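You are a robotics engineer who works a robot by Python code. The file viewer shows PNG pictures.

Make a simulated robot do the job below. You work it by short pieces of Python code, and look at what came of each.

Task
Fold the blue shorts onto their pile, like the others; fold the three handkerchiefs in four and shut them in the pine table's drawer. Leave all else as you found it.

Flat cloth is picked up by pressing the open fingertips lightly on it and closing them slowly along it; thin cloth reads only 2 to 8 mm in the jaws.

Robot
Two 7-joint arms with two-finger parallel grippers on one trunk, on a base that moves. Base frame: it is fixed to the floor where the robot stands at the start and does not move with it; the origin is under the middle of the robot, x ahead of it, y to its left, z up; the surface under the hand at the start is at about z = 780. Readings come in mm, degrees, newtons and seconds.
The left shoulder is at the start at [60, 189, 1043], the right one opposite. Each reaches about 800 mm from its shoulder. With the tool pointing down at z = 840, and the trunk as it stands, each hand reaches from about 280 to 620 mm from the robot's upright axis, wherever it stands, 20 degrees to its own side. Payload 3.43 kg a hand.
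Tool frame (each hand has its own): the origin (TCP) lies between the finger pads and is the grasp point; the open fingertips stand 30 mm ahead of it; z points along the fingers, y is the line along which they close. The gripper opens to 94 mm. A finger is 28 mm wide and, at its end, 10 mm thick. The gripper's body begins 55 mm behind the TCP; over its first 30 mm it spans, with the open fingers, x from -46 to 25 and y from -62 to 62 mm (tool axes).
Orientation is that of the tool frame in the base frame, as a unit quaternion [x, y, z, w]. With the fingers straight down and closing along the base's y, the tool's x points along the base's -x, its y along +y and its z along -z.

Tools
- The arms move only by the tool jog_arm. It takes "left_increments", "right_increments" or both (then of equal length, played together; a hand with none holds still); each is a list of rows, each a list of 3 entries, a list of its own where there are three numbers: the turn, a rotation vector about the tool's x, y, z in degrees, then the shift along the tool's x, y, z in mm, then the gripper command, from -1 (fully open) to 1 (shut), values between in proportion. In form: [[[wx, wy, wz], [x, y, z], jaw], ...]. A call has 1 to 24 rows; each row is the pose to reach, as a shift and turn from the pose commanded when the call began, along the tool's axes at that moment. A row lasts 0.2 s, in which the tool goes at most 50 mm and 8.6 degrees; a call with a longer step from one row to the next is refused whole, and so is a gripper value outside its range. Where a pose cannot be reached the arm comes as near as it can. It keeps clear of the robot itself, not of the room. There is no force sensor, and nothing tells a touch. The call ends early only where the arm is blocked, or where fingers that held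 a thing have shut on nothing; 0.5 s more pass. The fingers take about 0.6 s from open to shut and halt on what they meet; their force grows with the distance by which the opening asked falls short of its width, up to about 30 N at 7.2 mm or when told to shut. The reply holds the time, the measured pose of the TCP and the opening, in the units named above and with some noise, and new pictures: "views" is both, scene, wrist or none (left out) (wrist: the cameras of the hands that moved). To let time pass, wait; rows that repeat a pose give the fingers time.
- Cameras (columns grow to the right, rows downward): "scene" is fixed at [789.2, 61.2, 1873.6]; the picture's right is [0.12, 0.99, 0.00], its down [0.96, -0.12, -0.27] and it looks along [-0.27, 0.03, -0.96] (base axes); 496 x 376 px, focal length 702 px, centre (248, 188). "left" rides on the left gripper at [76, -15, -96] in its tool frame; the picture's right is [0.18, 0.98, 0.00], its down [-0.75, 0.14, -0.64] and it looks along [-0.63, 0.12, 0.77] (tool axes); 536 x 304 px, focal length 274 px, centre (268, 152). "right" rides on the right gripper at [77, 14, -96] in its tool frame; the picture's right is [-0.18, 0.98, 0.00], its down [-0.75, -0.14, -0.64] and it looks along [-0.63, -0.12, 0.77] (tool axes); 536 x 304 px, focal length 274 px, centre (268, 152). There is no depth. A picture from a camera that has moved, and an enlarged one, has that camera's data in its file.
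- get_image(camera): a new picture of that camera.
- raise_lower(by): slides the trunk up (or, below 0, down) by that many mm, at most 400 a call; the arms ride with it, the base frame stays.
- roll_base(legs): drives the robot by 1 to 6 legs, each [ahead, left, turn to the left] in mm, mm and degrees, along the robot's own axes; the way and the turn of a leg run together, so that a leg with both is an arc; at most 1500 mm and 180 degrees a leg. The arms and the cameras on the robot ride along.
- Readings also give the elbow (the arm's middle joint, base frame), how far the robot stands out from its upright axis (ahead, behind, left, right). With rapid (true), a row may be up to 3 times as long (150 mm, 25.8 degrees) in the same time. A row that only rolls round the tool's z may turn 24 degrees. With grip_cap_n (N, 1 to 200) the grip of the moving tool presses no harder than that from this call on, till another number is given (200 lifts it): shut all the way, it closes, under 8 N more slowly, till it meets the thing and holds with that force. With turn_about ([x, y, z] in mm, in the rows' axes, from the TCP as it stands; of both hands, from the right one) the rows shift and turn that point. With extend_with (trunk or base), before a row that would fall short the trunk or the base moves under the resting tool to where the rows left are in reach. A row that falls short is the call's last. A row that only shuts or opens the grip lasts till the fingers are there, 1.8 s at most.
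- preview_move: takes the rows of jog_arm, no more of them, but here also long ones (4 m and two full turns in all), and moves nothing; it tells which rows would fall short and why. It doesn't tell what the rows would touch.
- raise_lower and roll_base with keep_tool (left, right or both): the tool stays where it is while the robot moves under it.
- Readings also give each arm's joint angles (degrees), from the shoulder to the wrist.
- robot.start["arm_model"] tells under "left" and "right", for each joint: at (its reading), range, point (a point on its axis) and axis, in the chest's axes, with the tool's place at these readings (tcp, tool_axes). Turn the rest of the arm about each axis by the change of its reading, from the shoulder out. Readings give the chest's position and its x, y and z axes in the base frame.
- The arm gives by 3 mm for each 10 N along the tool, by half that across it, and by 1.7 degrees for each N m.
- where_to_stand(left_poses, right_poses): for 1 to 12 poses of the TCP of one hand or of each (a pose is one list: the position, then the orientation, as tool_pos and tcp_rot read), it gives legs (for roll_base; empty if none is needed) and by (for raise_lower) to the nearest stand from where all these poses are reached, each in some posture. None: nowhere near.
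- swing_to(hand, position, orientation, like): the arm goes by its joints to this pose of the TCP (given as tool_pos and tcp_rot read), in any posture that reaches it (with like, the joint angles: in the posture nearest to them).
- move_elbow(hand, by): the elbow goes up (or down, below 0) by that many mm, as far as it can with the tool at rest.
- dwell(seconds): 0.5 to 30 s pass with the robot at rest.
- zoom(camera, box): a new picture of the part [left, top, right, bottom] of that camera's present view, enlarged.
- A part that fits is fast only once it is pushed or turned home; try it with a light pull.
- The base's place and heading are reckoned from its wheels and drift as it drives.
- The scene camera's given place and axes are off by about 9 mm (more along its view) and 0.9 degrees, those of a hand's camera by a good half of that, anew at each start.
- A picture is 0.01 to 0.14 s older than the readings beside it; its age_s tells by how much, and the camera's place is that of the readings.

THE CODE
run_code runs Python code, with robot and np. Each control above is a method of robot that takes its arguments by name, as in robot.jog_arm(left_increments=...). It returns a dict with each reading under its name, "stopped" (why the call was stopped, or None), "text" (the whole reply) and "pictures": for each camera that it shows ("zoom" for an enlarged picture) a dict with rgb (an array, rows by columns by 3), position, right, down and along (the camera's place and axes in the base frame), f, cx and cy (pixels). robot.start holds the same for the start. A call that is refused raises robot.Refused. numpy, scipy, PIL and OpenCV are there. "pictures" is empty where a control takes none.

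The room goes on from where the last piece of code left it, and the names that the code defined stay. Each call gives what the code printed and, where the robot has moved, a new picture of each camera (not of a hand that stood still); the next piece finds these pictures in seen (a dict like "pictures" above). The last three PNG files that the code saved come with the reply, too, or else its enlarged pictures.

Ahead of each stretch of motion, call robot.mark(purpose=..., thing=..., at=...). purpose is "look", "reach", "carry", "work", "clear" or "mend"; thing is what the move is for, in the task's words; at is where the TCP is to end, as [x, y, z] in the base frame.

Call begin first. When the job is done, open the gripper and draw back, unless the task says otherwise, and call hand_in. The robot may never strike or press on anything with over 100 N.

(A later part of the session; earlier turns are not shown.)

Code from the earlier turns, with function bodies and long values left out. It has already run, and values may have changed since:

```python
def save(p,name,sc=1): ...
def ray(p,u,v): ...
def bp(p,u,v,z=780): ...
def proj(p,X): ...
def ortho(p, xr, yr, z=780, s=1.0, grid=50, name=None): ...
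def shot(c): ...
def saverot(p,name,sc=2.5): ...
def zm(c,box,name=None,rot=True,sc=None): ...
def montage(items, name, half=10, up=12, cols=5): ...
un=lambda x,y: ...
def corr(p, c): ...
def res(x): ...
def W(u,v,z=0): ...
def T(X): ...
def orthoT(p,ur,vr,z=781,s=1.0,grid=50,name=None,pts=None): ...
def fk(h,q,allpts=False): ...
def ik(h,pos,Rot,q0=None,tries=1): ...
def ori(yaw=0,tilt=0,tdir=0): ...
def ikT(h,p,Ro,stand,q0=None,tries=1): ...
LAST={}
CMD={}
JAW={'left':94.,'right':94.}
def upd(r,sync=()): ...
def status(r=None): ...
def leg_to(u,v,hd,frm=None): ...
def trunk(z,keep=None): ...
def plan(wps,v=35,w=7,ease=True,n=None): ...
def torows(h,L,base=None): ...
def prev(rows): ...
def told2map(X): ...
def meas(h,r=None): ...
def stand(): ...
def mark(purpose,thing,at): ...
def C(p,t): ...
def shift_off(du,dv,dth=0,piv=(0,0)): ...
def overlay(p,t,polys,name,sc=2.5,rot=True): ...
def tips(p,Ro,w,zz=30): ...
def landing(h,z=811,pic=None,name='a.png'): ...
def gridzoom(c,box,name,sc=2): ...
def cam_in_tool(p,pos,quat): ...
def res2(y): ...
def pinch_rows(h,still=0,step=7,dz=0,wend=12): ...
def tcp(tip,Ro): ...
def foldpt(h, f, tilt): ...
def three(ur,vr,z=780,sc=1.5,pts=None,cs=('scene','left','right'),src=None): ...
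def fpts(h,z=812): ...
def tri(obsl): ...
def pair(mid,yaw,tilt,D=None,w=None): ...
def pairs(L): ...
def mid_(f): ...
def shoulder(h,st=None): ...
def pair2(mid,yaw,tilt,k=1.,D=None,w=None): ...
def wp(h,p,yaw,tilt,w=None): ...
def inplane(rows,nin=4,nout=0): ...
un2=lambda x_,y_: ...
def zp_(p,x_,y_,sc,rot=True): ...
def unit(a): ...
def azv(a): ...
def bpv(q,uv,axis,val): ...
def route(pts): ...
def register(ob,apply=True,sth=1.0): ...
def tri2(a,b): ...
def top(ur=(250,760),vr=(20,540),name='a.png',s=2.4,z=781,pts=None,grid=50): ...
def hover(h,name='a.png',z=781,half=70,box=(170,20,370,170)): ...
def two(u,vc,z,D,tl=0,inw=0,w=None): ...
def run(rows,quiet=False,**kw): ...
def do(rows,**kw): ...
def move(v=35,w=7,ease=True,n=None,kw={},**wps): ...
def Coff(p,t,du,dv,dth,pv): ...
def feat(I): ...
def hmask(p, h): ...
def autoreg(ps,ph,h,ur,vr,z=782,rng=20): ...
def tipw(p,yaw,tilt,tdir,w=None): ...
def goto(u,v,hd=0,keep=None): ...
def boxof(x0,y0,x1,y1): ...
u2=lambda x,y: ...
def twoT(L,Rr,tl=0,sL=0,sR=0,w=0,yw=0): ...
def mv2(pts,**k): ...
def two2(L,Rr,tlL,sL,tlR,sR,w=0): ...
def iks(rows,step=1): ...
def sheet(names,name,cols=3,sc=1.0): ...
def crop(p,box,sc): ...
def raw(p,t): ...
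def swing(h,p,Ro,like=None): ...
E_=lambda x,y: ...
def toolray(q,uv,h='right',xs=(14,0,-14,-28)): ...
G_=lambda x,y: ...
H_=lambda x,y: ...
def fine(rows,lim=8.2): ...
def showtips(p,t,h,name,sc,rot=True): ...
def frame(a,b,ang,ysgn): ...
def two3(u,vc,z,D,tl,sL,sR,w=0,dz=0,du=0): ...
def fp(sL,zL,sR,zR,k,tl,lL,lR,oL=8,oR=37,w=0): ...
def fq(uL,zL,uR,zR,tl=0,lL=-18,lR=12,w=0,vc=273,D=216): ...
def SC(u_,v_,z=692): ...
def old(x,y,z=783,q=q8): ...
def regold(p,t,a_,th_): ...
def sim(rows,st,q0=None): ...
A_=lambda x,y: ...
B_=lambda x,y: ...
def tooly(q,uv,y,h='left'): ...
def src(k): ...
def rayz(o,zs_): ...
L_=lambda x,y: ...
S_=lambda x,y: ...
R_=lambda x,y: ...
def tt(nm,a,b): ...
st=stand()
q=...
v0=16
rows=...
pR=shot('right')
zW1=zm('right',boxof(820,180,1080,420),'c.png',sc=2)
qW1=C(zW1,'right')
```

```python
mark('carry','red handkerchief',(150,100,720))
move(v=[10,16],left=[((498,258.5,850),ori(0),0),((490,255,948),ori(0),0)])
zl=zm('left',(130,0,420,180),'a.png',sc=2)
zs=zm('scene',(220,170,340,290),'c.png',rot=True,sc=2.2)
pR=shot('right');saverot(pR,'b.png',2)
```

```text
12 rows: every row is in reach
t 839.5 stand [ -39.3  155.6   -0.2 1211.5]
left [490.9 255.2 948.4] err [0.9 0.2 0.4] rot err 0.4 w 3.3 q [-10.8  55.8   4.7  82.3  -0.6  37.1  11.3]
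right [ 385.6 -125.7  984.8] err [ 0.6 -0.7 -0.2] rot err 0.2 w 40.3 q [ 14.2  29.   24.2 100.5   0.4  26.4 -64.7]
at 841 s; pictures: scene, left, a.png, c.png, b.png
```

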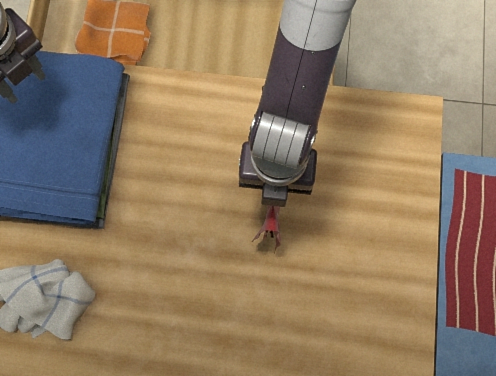

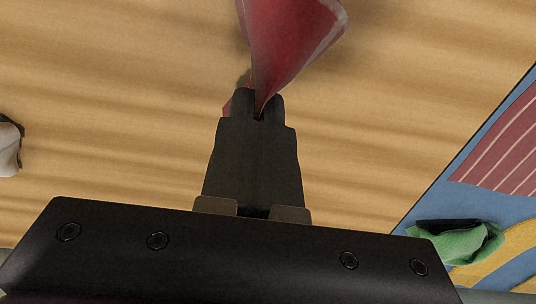

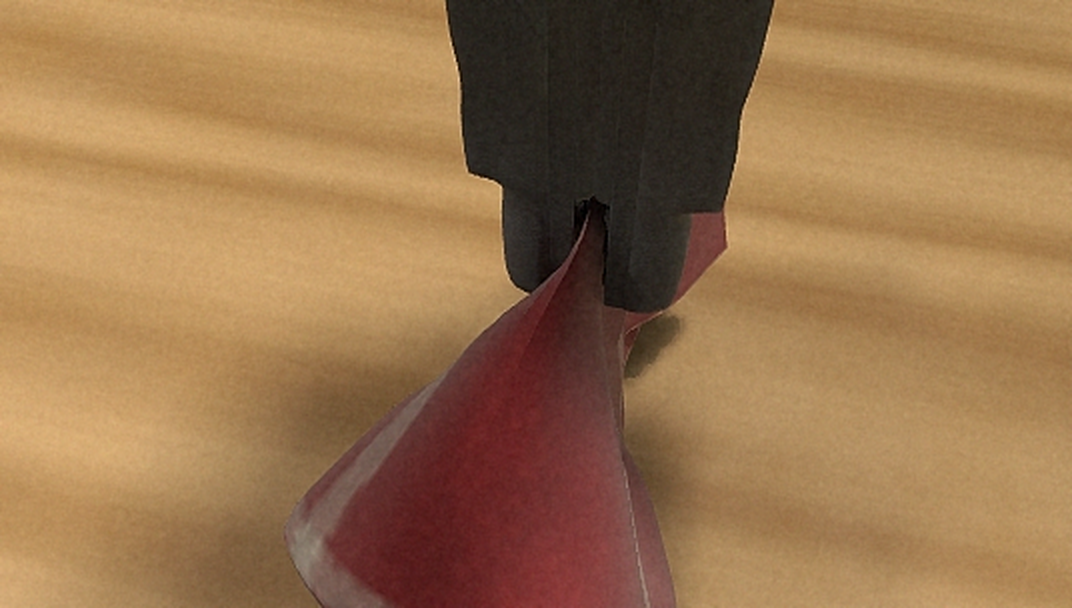

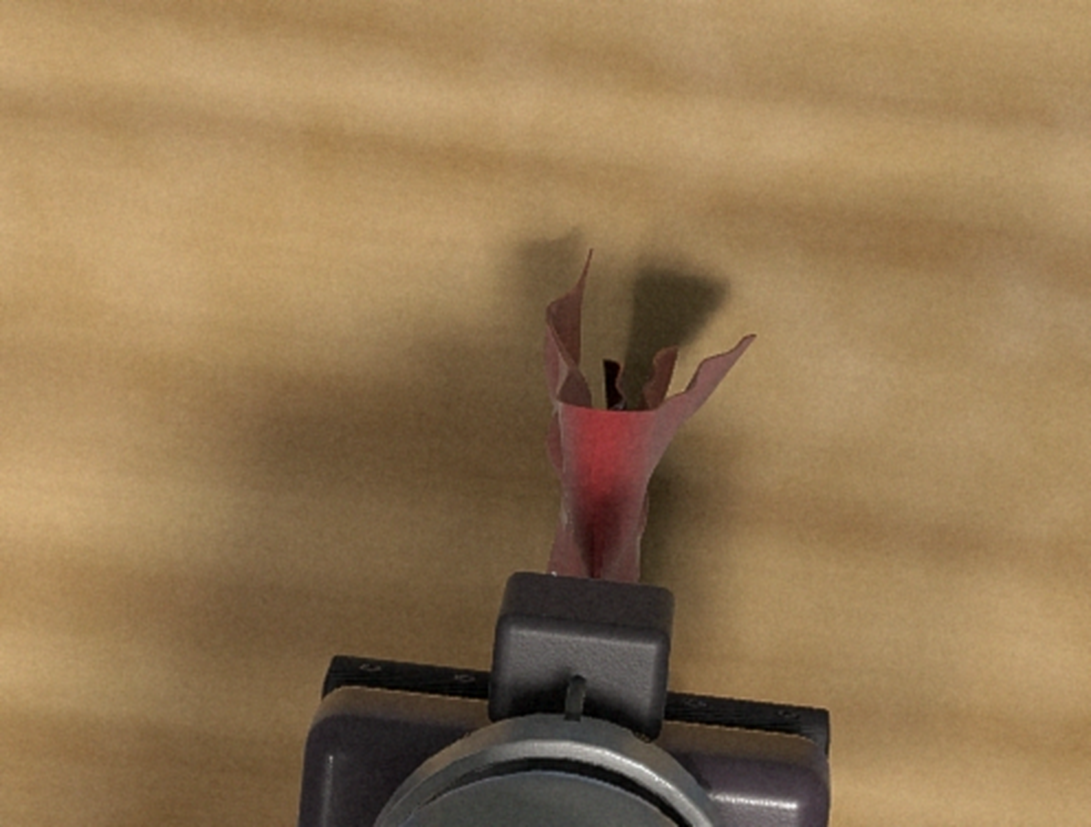

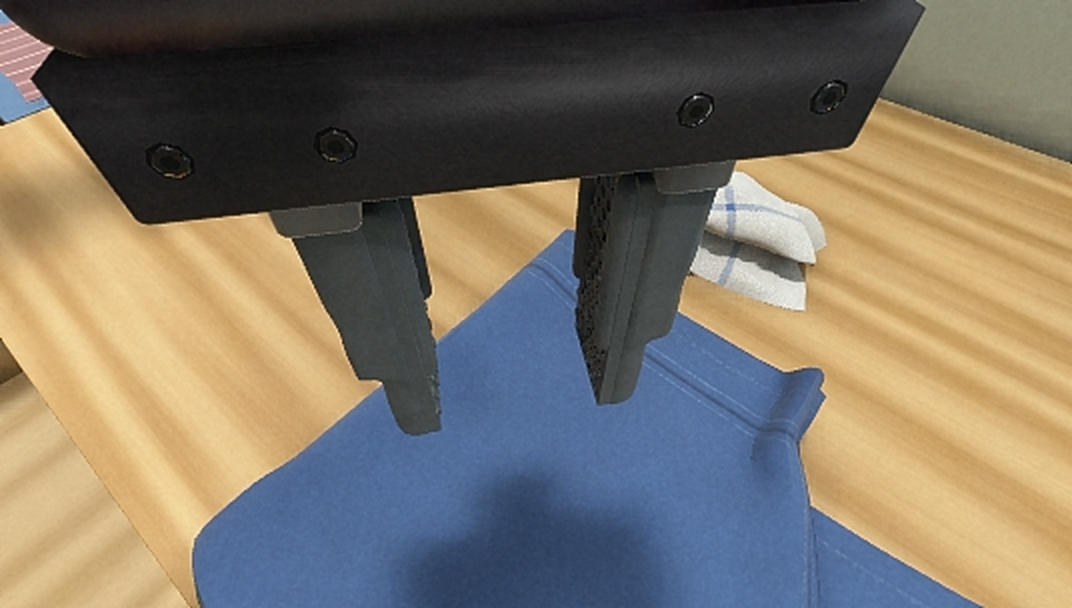

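```python
goto(-250,155,0);JAW['left']=0
pR=shot('right');saverot(pR,'a.png',2);pL=shot('left');saverot(pL,'b.png',2)
zt=top((60,300),(-220,340),'c.png',s=1.8,z=678)
```

```text
t 842.9 stand [-252.4  149.3    0.4 1211.5]
left [280.8 257.7 946.2] err [0. 0. 0.] rot err 0.0 w 3.3 q [-10.7  56.    4.6  82.   -0.6  37.3  11.2]
right [ 178.1 -124.4  983.6] err [0. 0. 0.] rot err 0.0 w 40.3 q [ 14.2  29.1  24.1 100.3   0.4  26.5 -64.6]
at 844 s; pictures: scene, right, left, a.png, b.png, c.png
```

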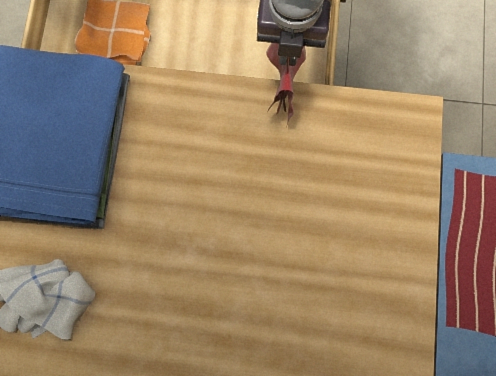

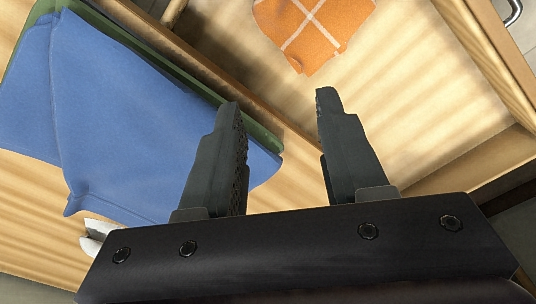

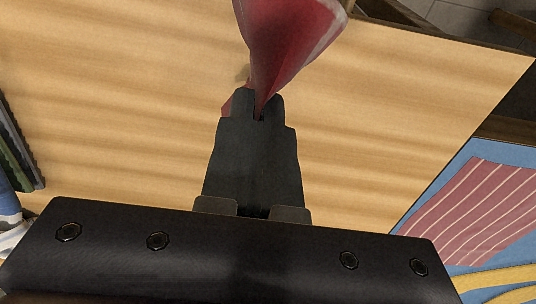

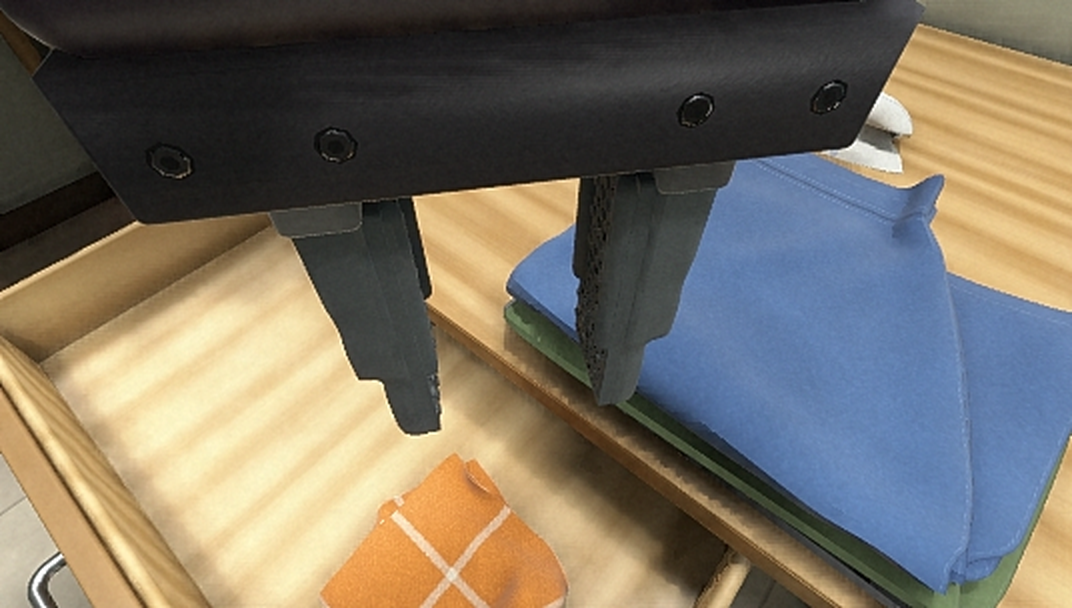

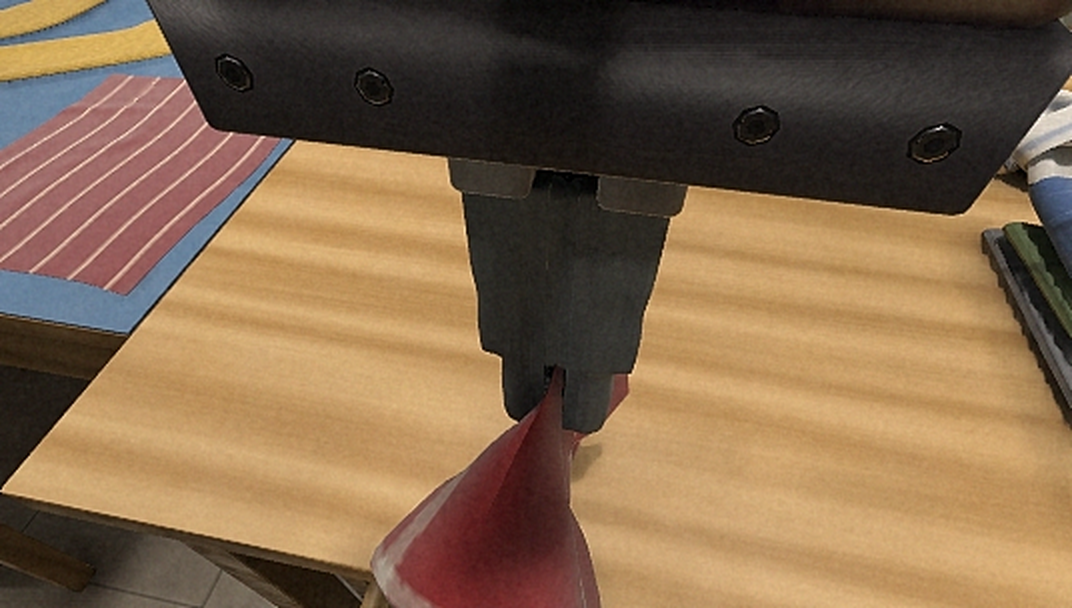

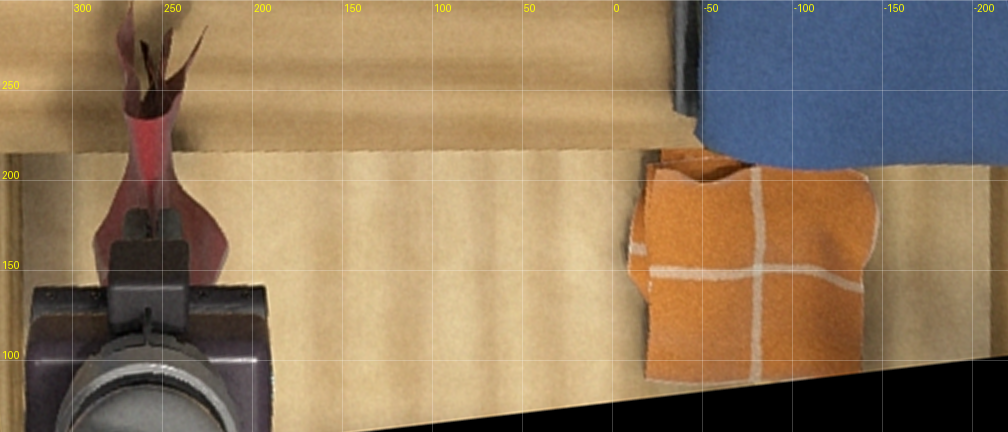

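```python
ql=C(pL,'left');qr=C(pR,'right')
print('corner',T(bp(ql,*u2(2,490),779)),'front edge',T(bp(ql,*u2(370,570),779)),'left edge',T(bp(ql,*u2(293,142),779)))
print('R front edge',T(bp(qr,*u2(430,303),779)),T(bp(qr,*u2(872,605),779)),'orange corner',T(bp(qr,*u2(456,454),680)))
zs=zm('scene',(245,10,335,130),'a.png',rot=True,sc=2.0);showtips(zs,'scene',['left'],'a.png',2.0)
```

```text
corner [253.6 527.8 779. ] front edge [253.8 335.7 779. ] left edge [564.9 533.9 779. ]
R front edge [257.7  39.3 779. ] [ 268.8 -272.1  779. ] orange corner [212.7 -17.7 680. ]
at 844 s; pictures: a.png
```

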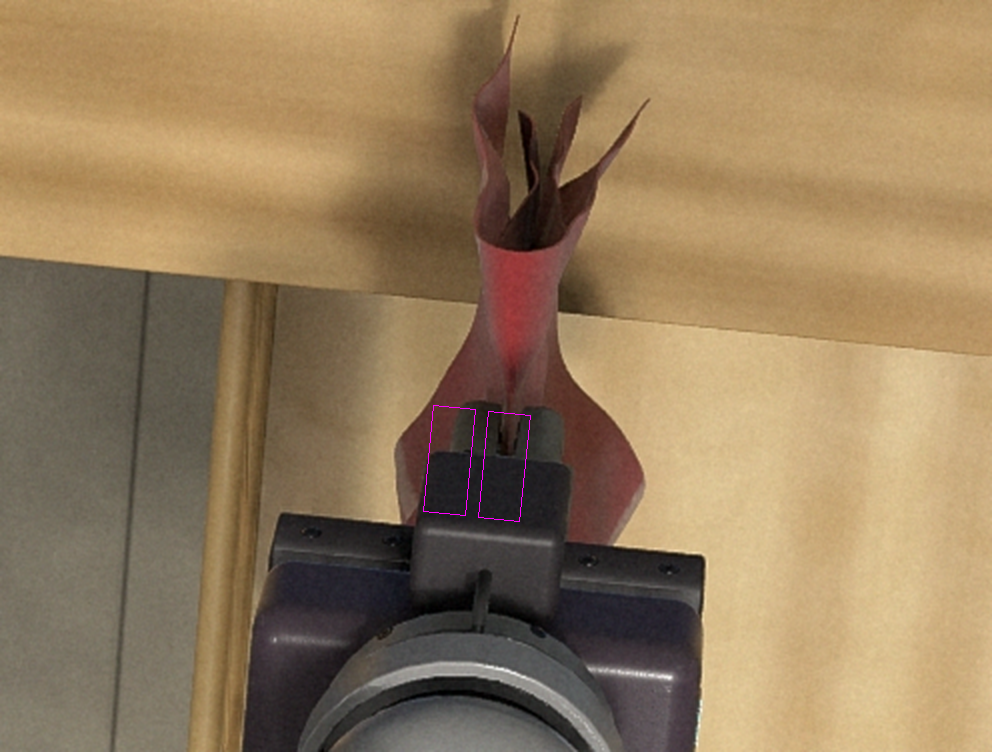

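```python
shift_off(3,-7,0);JAW['left']=0
v0=24
lay=[tipw((178,130,905),0,6,-90,0),tipw((152,v0-3,830),0,18,-90,0),tipw((150,v0,778),0,26,-90,0),tipw((150,v0+27,752),0,30,-90,0),tipw((150,v0+59,728),0,31,-90,0),tipw((150,v0+83,706),0,31,-90,0)]
rows=plan({'left':lay},[26,26,18,16,14,10],6);iks(rows,5)
mark('carry','red handkerchief',lay[-1][0]);do(rows)
pL=shot('left');saverot(pL,'a.png',2);pR=shot('right');saverot(pR,'b.png',2)
zt=top((60,240),(-60,220),'c.png',s=3.4,z=680)
```

```text
left [-11.  55.   5.  84.   0.  36.  11.] 0.0
left [-24.  47.  12.  98.  13.  22.  12.] 0.0
left [-35.  53.  22.  84.  48.  17. -11.] 0.0
left [-30.  56.  50.  56.  82.  24. -49.] 0.0
left [-21.  62.  56.  48.  86.  29. -62.] 0.0
left [-17.  66.  56.  45.  85.  30. -65.] 0.0
25 rows: every row is in reach
t 850.0 stand [-249.4  142.2    0.4 1211.3]
left [148.4 122.2 732.5] err [-1.6 -0.3  0.8] rot err 0.2 w 3.0 q [-18.2  65.5  55.4  46.7  86.6  29.2 -65.7]
right [ 178.1 -131.5  984.7] err [-3.  -0.2  1.1] rot err 0.2 w 40.3 q [ 14.2  29.   24.2 100.4   0.4  26.4 -64.6]
at 850 s; pictures: scene, left, a.png, b.png, c.png
```

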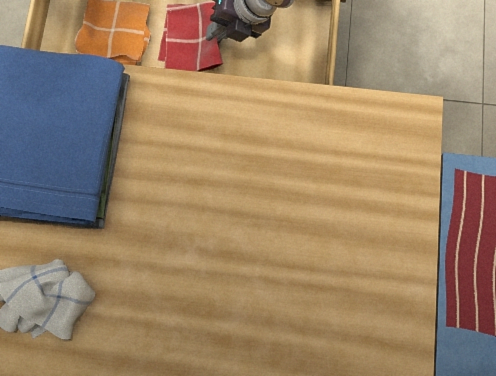

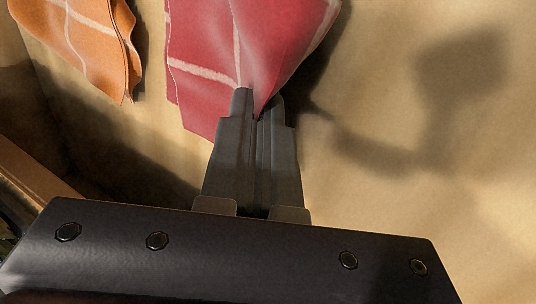

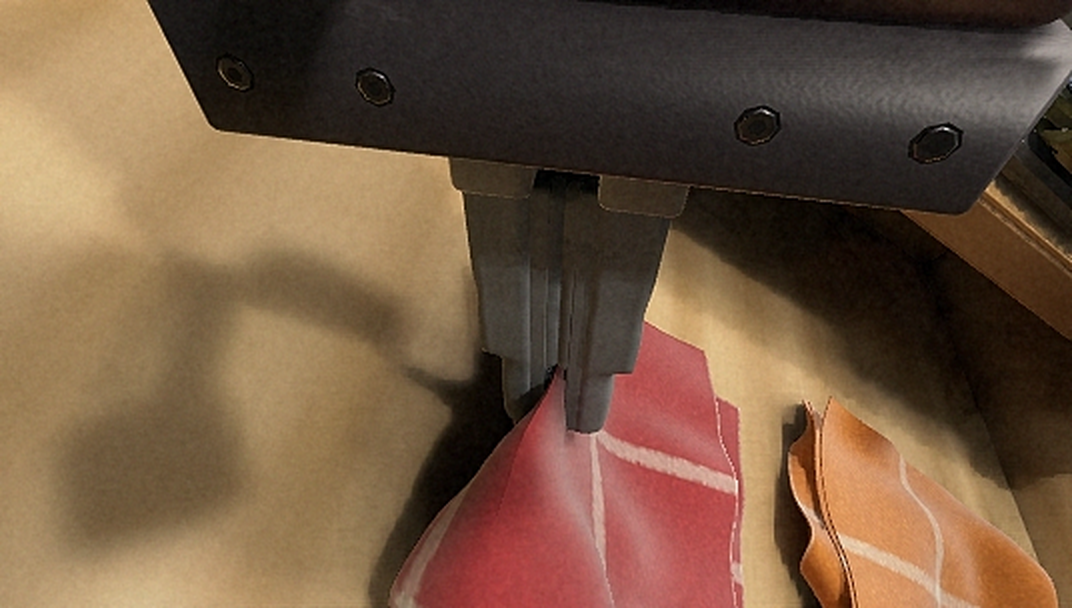

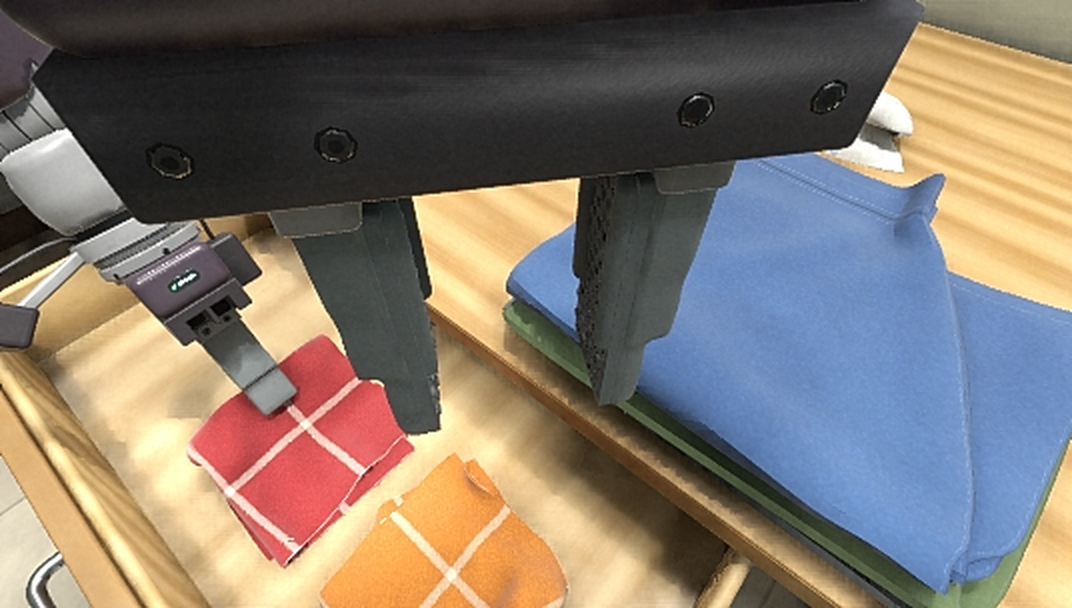

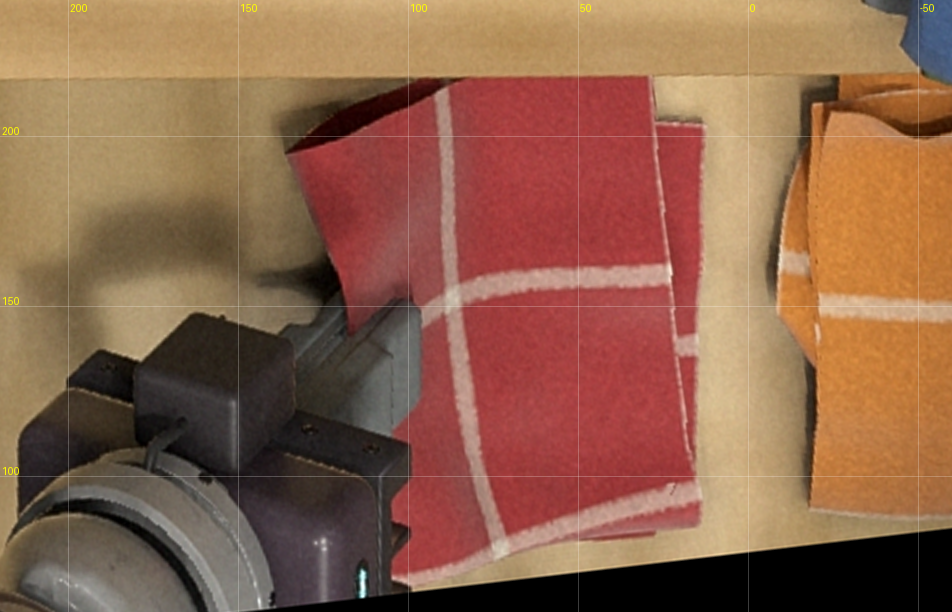

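```python
a_=tipw((150,v0+88,696),0,32,-90,0)
mark('clear','red handkerchief',(190,170,900))
move(v=8,left=[a_],kw=dict(quiet=True))
z_=a_[1][:,2]
run({'left':[(a_[0]-2*z_,a_[1],20)]},quiet=True)
move(v=[9,24,30],left=[tipw((150,v0+118,722),0,32,-90,22),tipw((155,165,820),0,14,-90,30),tipw((190,200,930),0,0,0,36)])
pL=shot('left');saverot(pL,'a.png',2);zr=zm('right',(300,0,480,170),'b.png',sc=2)
zt=top((60,240),(-160,220),'c.png',s=3.0,z=680)
```

```text
3 rows: every row is in reach
14 rows: every row is in reach
t 855.0 stand [-249.4  142.2    0.4 1211.3]
left [187.6 200.  961.5] err [-2.4  0.   1.5] rot err 0.4 w 36.3 q [-20.1  44.6   5.8 105.1   0.   24.2  19.4]
right [ 178.2 -131.5  984.7] err [-2.9 -0.1  1.1] rot err 0.2 w 40.3 q [ 14.2  29.   24.2 100.4   0.4  26.4 -64.6]
at 855 s; pictures: scene, left, a.png, b.png, c.png
```

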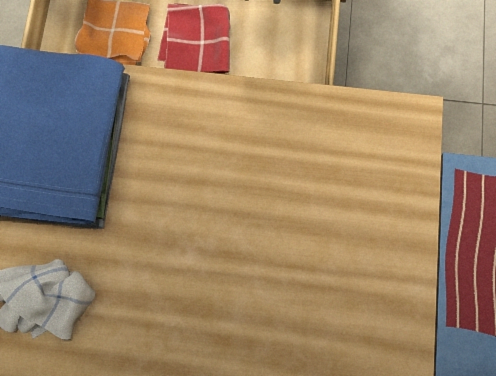

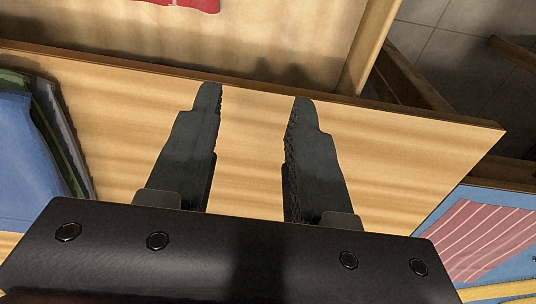

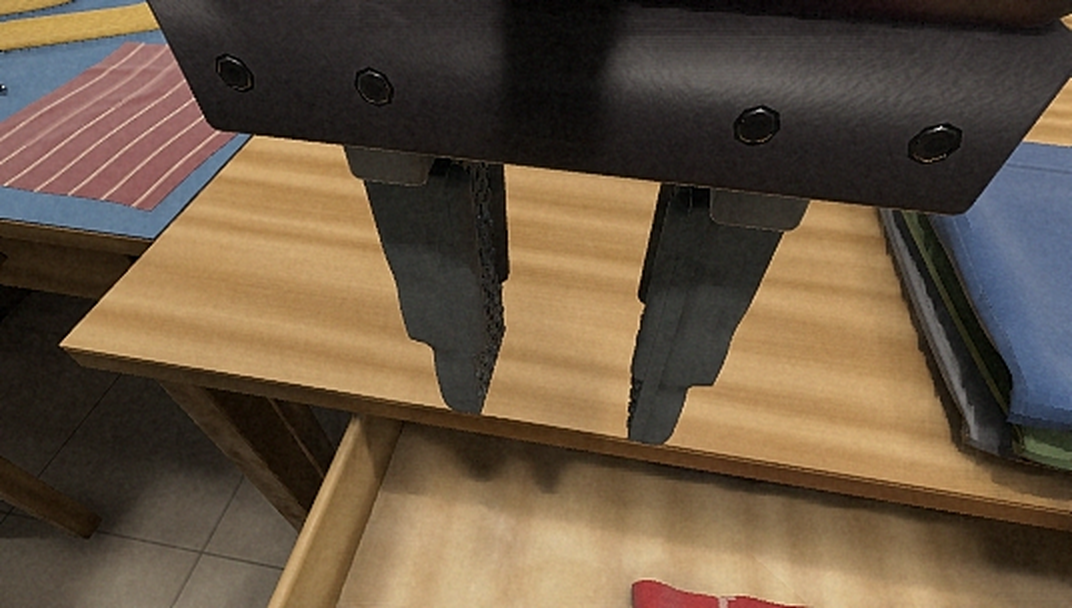

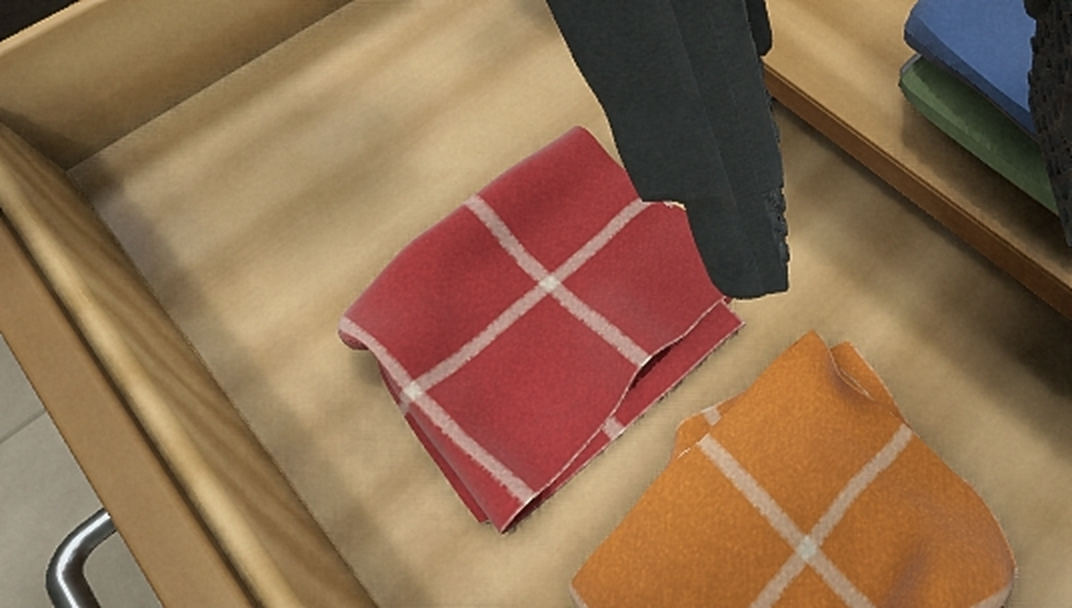

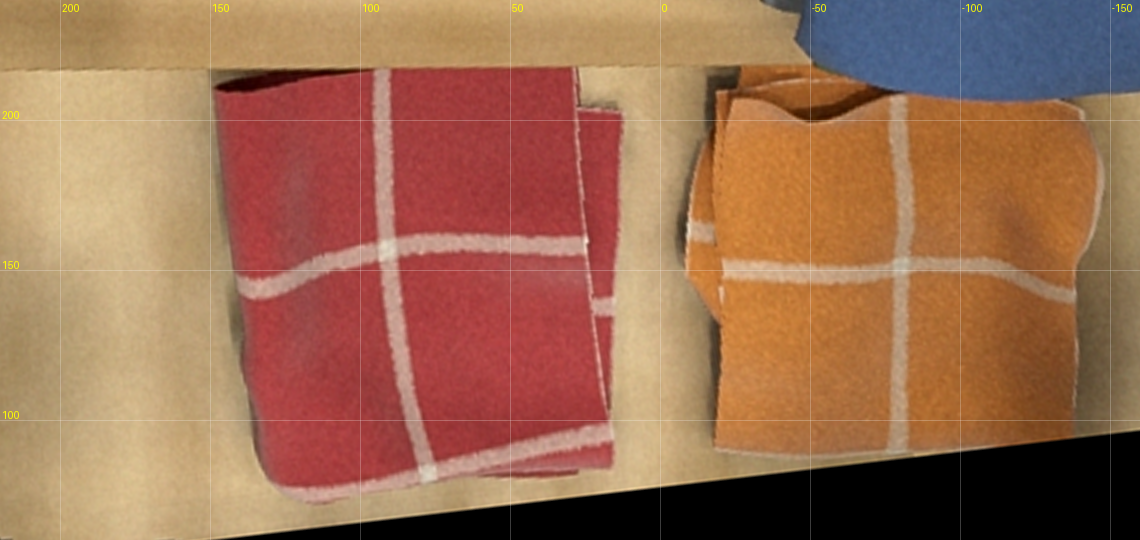

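```python
zs=zm('scene',(0,250,105,350),'a.png',rot=True,sc=2.4)
zt=top((570,770),(-190,30),'b.png',s=4.5,z=790,grid=20)
zr=zm('right',boxof(1020,90,1200,240),'c.png',sc=2)
```

```text
at 855 s; pictures: a.png, b.png, c.png
```

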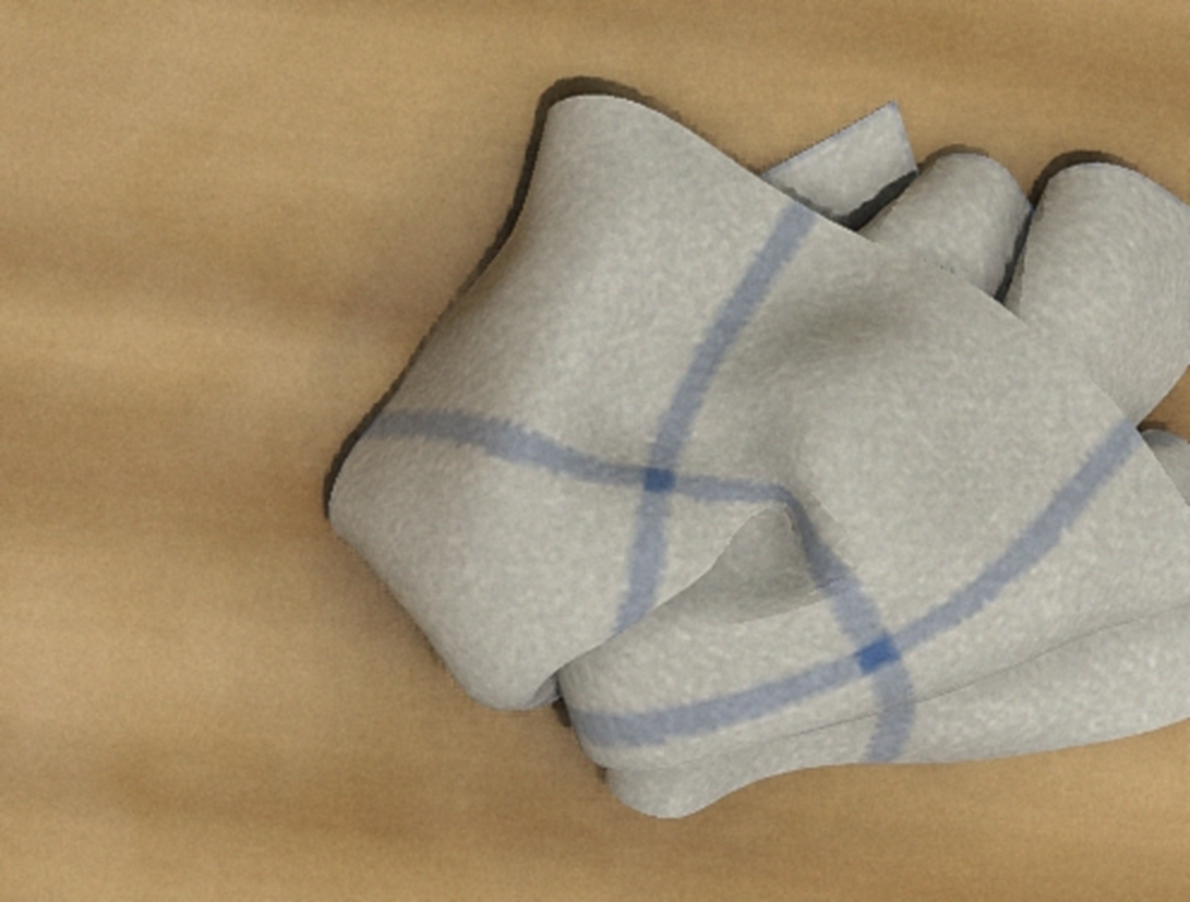

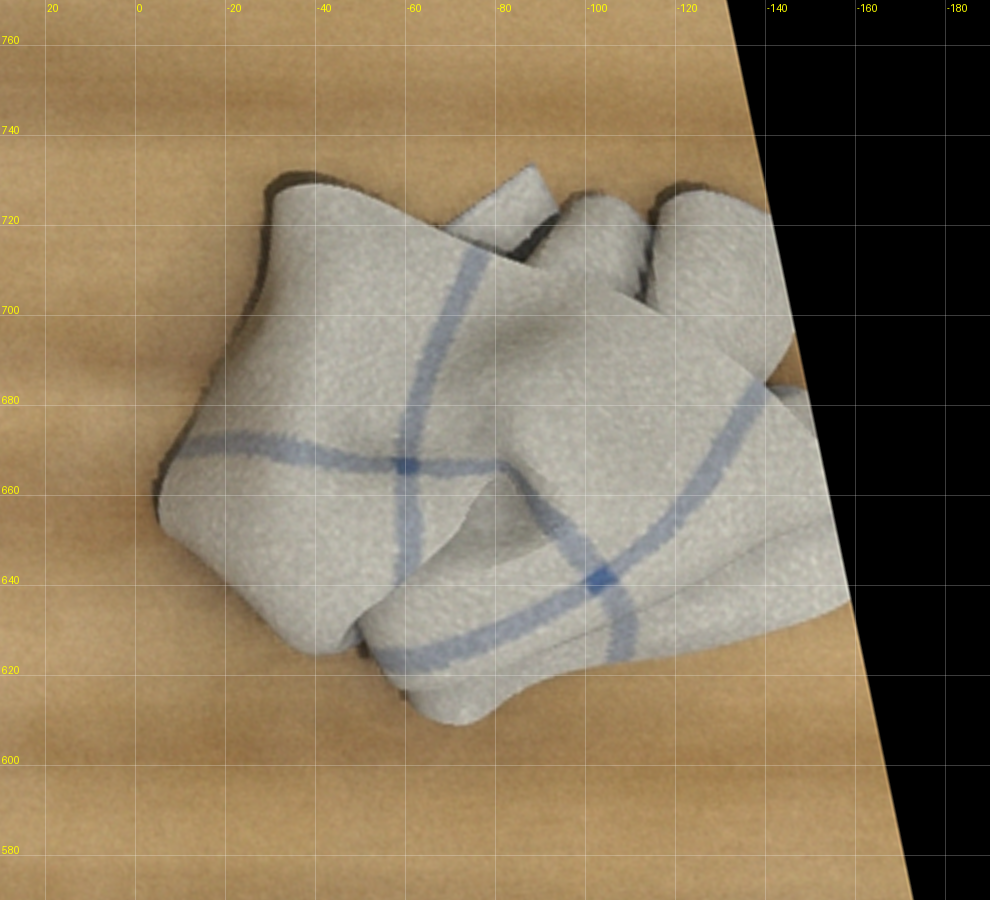

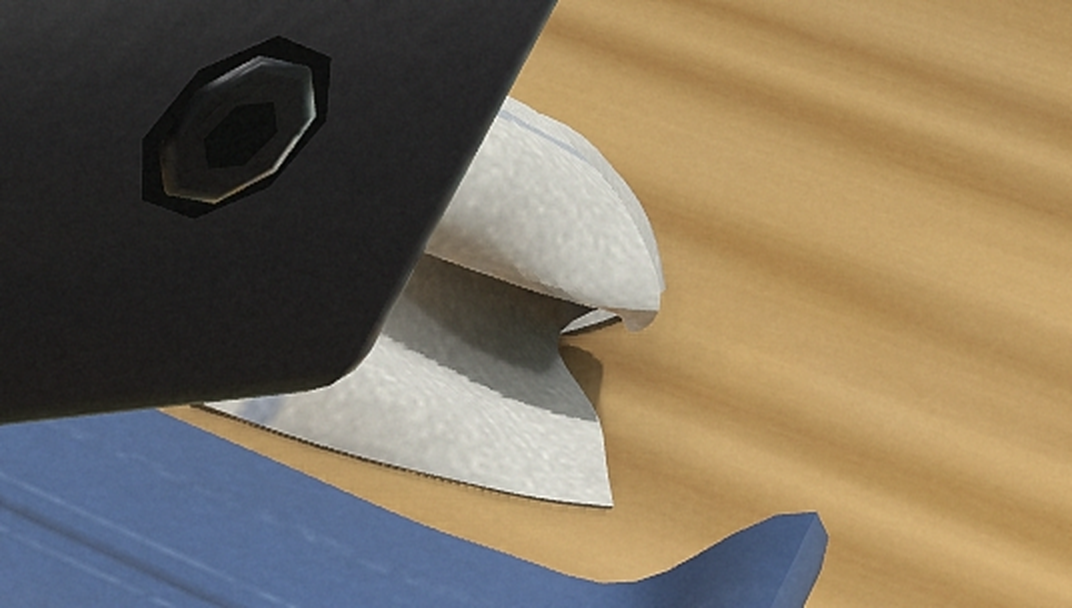

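```python
qs=C(zs,'scene');qr=C(zr,'right');S_=lambda x,y:(qs,zp_(zs,x,y,2.4));R_=lambda x,y:(qr,zp_(zr,x,y,2));A_=lambda x,y:(qW1,zp_(zW1,x,y,2))
print('KA',T(bp(*A_(678,527)[:1],*A_(678,527)[1],781)),T(bp(qr,*R_(612,506)[1],781)))
print('line end',tri([S_(882,760),A_(412,445)]),T(bp(qW1,*A_(412,445)[1],781)),T(bp(qs,*S_(882,760)[1],781)))
print('cross',tri([S_(875,655),A_(442,200)]))
print('line/side hem',tri([S_(1132,430),A_(660,240)]))
for a in[(440,385),(452,355),(465,320)]:print('flap line',a,[ (b,np.round(tri([S_(*b),A_(*a)])[0]).tolist(),np.round(tri([S_(*b),A_(*a)])[1][0]).tolist()) for b in[(890,735),(897,705)]])
print('overhang',[np.round(T(bp(qW1,*A_(450,300)[1],z))).tolist() for z in(790,800,810)],rayz(S_(900,700),(790,800,810)))
print('overhang end',[np.round(T(bp(qW1,*A_(710,378)[1],z))).tolist() for z in(785,790,800,810)],[np.round(T(bp(qr,*R_(658,312)[1],z))).tolist() for z in(785,790,800,810)])
print('side hem',[np.round(T(bp(qW1,*A_(678,445)[1],z))).tolist() for z in(781,785,790)],[np.round(T(bp(qW1,*A_(655,378)[1],z))).tolist() for z in(781,785,790)])
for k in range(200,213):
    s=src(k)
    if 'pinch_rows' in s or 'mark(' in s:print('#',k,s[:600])
```

```text
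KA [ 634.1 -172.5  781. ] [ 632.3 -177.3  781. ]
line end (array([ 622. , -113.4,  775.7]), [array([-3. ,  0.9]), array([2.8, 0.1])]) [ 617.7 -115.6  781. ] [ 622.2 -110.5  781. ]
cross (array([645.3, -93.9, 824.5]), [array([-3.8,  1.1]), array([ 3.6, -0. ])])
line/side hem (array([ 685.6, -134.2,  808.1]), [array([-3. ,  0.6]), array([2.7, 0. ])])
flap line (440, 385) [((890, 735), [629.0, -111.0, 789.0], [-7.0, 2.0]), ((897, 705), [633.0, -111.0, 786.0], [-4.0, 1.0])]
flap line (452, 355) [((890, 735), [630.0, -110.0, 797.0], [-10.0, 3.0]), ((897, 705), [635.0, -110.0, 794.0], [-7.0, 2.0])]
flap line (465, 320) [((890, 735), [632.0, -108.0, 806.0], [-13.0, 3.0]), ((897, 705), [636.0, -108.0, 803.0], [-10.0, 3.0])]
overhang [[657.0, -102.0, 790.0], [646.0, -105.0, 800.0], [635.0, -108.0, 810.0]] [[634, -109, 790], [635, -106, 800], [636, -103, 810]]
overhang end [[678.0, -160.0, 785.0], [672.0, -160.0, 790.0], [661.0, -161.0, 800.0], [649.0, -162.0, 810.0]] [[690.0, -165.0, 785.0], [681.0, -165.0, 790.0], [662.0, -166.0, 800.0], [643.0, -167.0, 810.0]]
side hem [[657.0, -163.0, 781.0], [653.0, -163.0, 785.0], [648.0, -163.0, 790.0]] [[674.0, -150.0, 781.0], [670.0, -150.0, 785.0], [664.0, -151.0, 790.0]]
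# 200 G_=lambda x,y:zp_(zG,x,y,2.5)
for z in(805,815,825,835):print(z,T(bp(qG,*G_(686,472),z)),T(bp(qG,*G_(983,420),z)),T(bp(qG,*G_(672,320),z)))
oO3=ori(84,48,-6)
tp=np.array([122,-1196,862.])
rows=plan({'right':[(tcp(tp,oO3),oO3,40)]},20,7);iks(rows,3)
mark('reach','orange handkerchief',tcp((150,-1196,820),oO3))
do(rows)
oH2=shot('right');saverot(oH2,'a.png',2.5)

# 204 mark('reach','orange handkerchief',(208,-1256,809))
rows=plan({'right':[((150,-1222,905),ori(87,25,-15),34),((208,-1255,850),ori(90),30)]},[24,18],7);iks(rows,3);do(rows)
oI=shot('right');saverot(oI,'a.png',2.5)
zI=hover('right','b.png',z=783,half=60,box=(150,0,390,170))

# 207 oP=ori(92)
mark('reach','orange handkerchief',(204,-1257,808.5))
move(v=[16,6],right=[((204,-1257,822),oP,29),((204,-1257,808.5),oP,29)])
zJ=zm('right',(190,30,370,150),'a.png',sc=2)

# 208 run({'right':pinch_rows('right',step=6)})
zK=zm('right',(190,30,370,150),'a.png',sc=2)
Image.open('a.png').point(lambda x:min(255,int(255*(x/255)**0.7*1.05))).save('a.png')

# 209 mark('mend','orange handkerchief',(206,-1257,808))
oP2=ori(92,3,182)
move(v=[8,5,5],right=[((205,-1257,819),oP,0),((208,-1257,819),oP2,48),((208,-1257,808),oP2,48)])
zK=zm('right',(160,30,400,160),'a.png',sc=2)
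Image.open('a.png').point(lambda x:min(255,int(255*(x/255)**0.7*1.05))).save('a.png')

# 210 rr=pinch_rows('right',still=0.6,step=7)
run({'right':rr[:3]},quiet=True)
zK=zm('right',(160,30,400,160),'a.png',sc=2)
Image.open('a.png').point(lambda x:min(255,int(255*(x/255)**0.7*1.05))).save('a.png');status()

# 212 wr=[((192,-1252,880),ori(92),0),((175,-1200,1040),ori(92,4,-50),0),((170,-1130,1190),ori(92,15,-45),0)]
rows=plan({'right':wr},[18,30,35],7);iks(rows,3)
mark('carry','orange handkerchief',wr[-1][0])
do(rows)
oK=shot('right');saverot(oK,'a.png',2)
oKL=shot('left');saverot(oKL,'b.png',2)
at 855 s; pictures: none, as the robot has not moved
```

```python
print({k:LAST[k] for k in LAST if 'out' in k or 'stand' in k or 'ahead' in k})
oW=ori(13);pW=np.array([634,-149,808.])
for bu,bv in[(-20,155),(0,155),(15,155),(0,60),(15,60),(30,155)]:
    out=[]
    for cz in(1130,1170,1211):
        q,e=ikT('right',pW,oW,np.array([bu,bv,0,cz]),q0=[-15,80,2,45,0,45,0]);out.append((cz,int(q[3]),int(q[5]),round(float(e),1)))
    print(bu,bv,out)
import re
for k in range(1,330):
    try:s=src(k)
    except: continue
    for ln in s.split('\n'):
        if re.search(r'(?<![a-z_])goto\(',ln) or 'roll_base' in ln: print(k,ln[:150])
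```

```text
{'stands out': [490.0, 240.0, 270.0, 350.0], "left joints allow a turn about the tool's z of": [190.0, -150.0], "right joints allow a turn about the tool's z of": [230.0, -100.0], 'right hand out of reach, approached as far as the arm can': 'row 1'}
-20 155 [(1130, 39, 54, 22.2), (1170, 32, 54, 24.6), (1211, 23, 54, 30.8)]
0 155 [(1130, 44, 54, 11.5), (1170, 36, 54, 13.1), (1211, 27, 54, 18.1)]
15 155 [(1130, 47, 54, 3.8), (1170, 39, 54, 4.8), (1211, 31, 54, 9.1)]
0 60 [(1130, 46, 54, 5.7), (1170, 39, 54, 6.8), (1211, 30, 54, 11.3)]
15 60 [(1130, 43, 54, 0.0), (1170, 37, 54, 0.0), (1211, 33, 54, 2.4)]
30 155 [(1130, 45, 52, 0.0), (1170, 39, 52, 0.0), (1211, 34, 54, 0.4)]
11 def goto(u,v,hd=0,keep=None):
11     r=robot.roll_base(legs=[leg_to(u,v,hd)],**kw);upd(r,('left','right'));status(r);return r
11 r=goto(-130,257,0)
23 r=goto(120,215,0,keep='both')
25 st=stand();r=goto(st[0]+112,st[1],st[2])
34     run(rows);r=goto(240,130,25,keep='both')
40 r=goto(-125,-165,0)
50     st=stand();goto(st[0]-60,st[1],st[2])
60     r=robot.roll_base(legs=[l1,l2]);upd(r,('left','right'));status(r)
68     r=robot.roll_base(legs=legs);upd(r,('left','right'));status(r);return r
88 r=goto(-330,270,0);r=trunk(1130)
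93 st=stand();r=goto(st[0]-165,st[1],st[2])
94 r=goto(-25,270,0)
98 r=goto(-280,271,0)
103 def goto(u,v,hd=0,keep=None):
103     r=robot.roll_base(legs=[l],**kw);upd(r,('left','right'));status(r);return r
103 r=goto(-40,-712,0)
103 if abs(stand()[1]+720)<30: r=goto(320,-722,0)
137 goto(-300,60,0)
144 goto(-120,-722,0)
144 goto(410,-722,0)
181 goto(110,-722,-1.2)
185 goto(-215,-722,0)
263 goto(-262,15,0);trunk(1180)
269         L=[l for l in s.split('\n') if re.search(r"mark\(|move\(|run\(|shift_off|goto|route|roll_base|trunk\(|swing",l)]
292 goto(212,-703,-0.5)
at 855 s; pictures: none, as the robot has not moved
```

```python
mark('reach','white handkerchief',pW)
t0=LAST['t'];r=goto(24,120,0);print(LAST['t']-t0, r['text'][:300])
pR=shot('right');saverot(pR,'a.png',2);pL=shot('left');saverot(pL,'b.png',2)
```

```text
t 857.1 stand [  19.5  128.5    0.  1211.4]
left [452.6 177.4 962.5] err [0. 0. 0.] rot err 0.0 w 36.3 q [-20.2  44.5   5.8 105.3  -0.1  24.1  19.7]
right [ 441.9 -153.7  985.9] err [0. 0. 0.] rot err 0.0 w 40.3 q [ 14.2  28.8  24.3 100.6   0.4  26.3 -64.7]
2.1000000000000227 t: 857.1
left_tool_pos: [451.0, 130.9, 962.5]
left_tcp_rot: [0.08, 0.997, 0.0, 0.003]
left_grip_width: 36.3
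left_joint angles: [-20.2, 44.5, 5.8, 105.3, -0.1, 24.1, 19.7]
left_elbow: [323.9, 201.0, 1399.8]
right_tool_pos: [390.4, -194.7, 985.9]
right_tcp_rot: [-0.354, 0.935, 0.001, 0.001]
right_grip
at 857 s; pictures: scene, right, left, a.png, b.png
```

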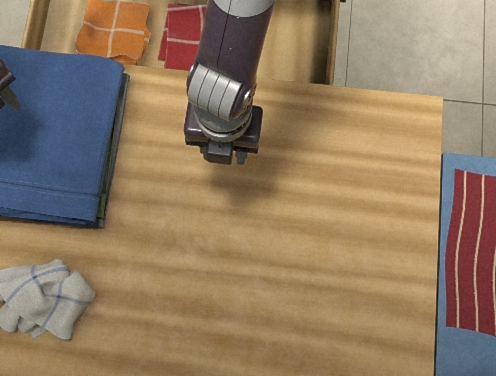

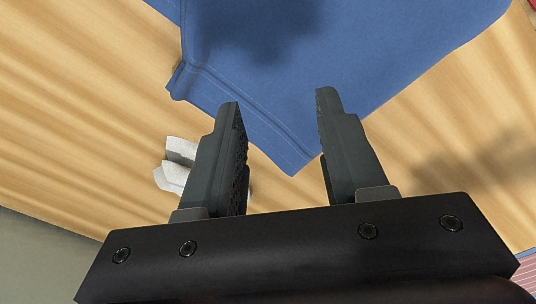

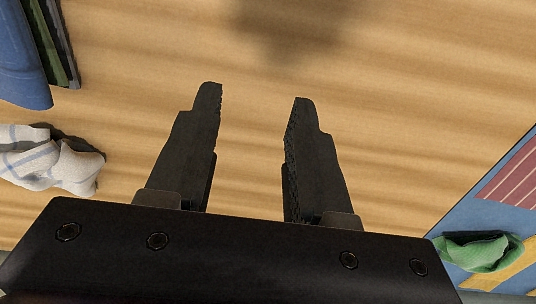

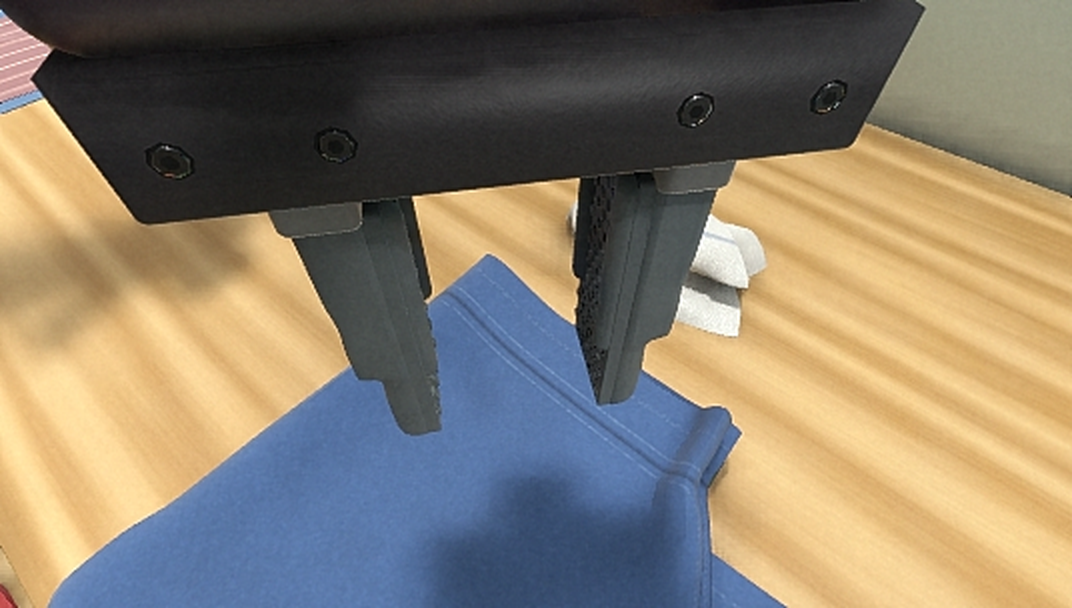

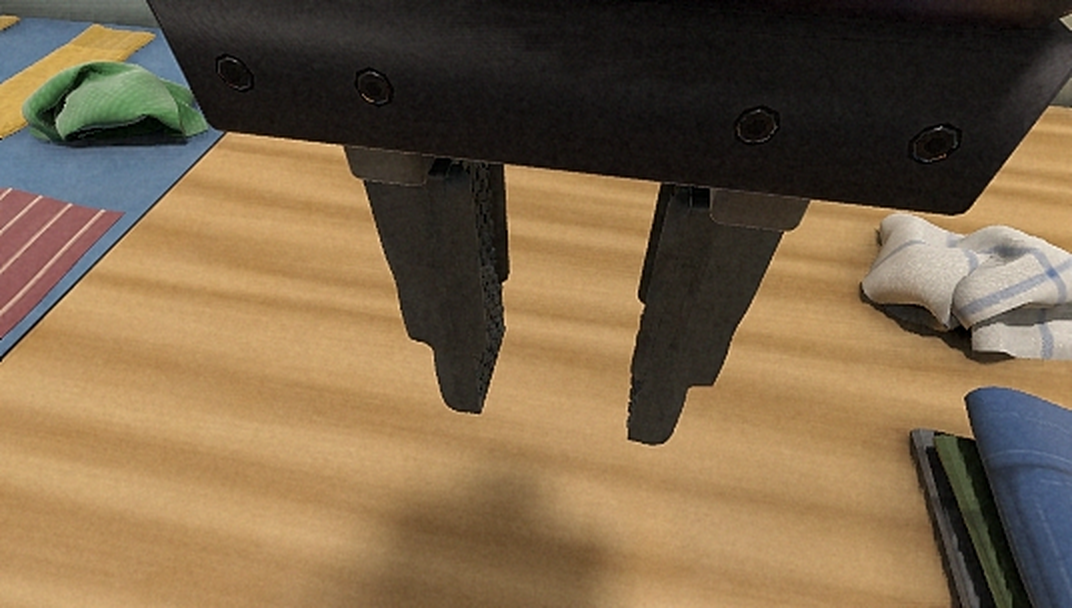

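```python
zs=zm('scene',(180,110,270,180),'a.png',rot=True,sc=2.0);showtips(zs,'scene',['left'],'a.png',2.0)
zr=zm('right',boxof(800,230,1000,450),'b.png',sc=2);zl=zm('left',(0,100,125,205),'c.png',sc=2)
qr=C(pR,'right');print('KA',T(bp(qr,*u2(738,336),781)))
```

```text
KA [ 641.7 -174.   781. ]
at 857 s; pictures: a.png, b.png, c.png
```

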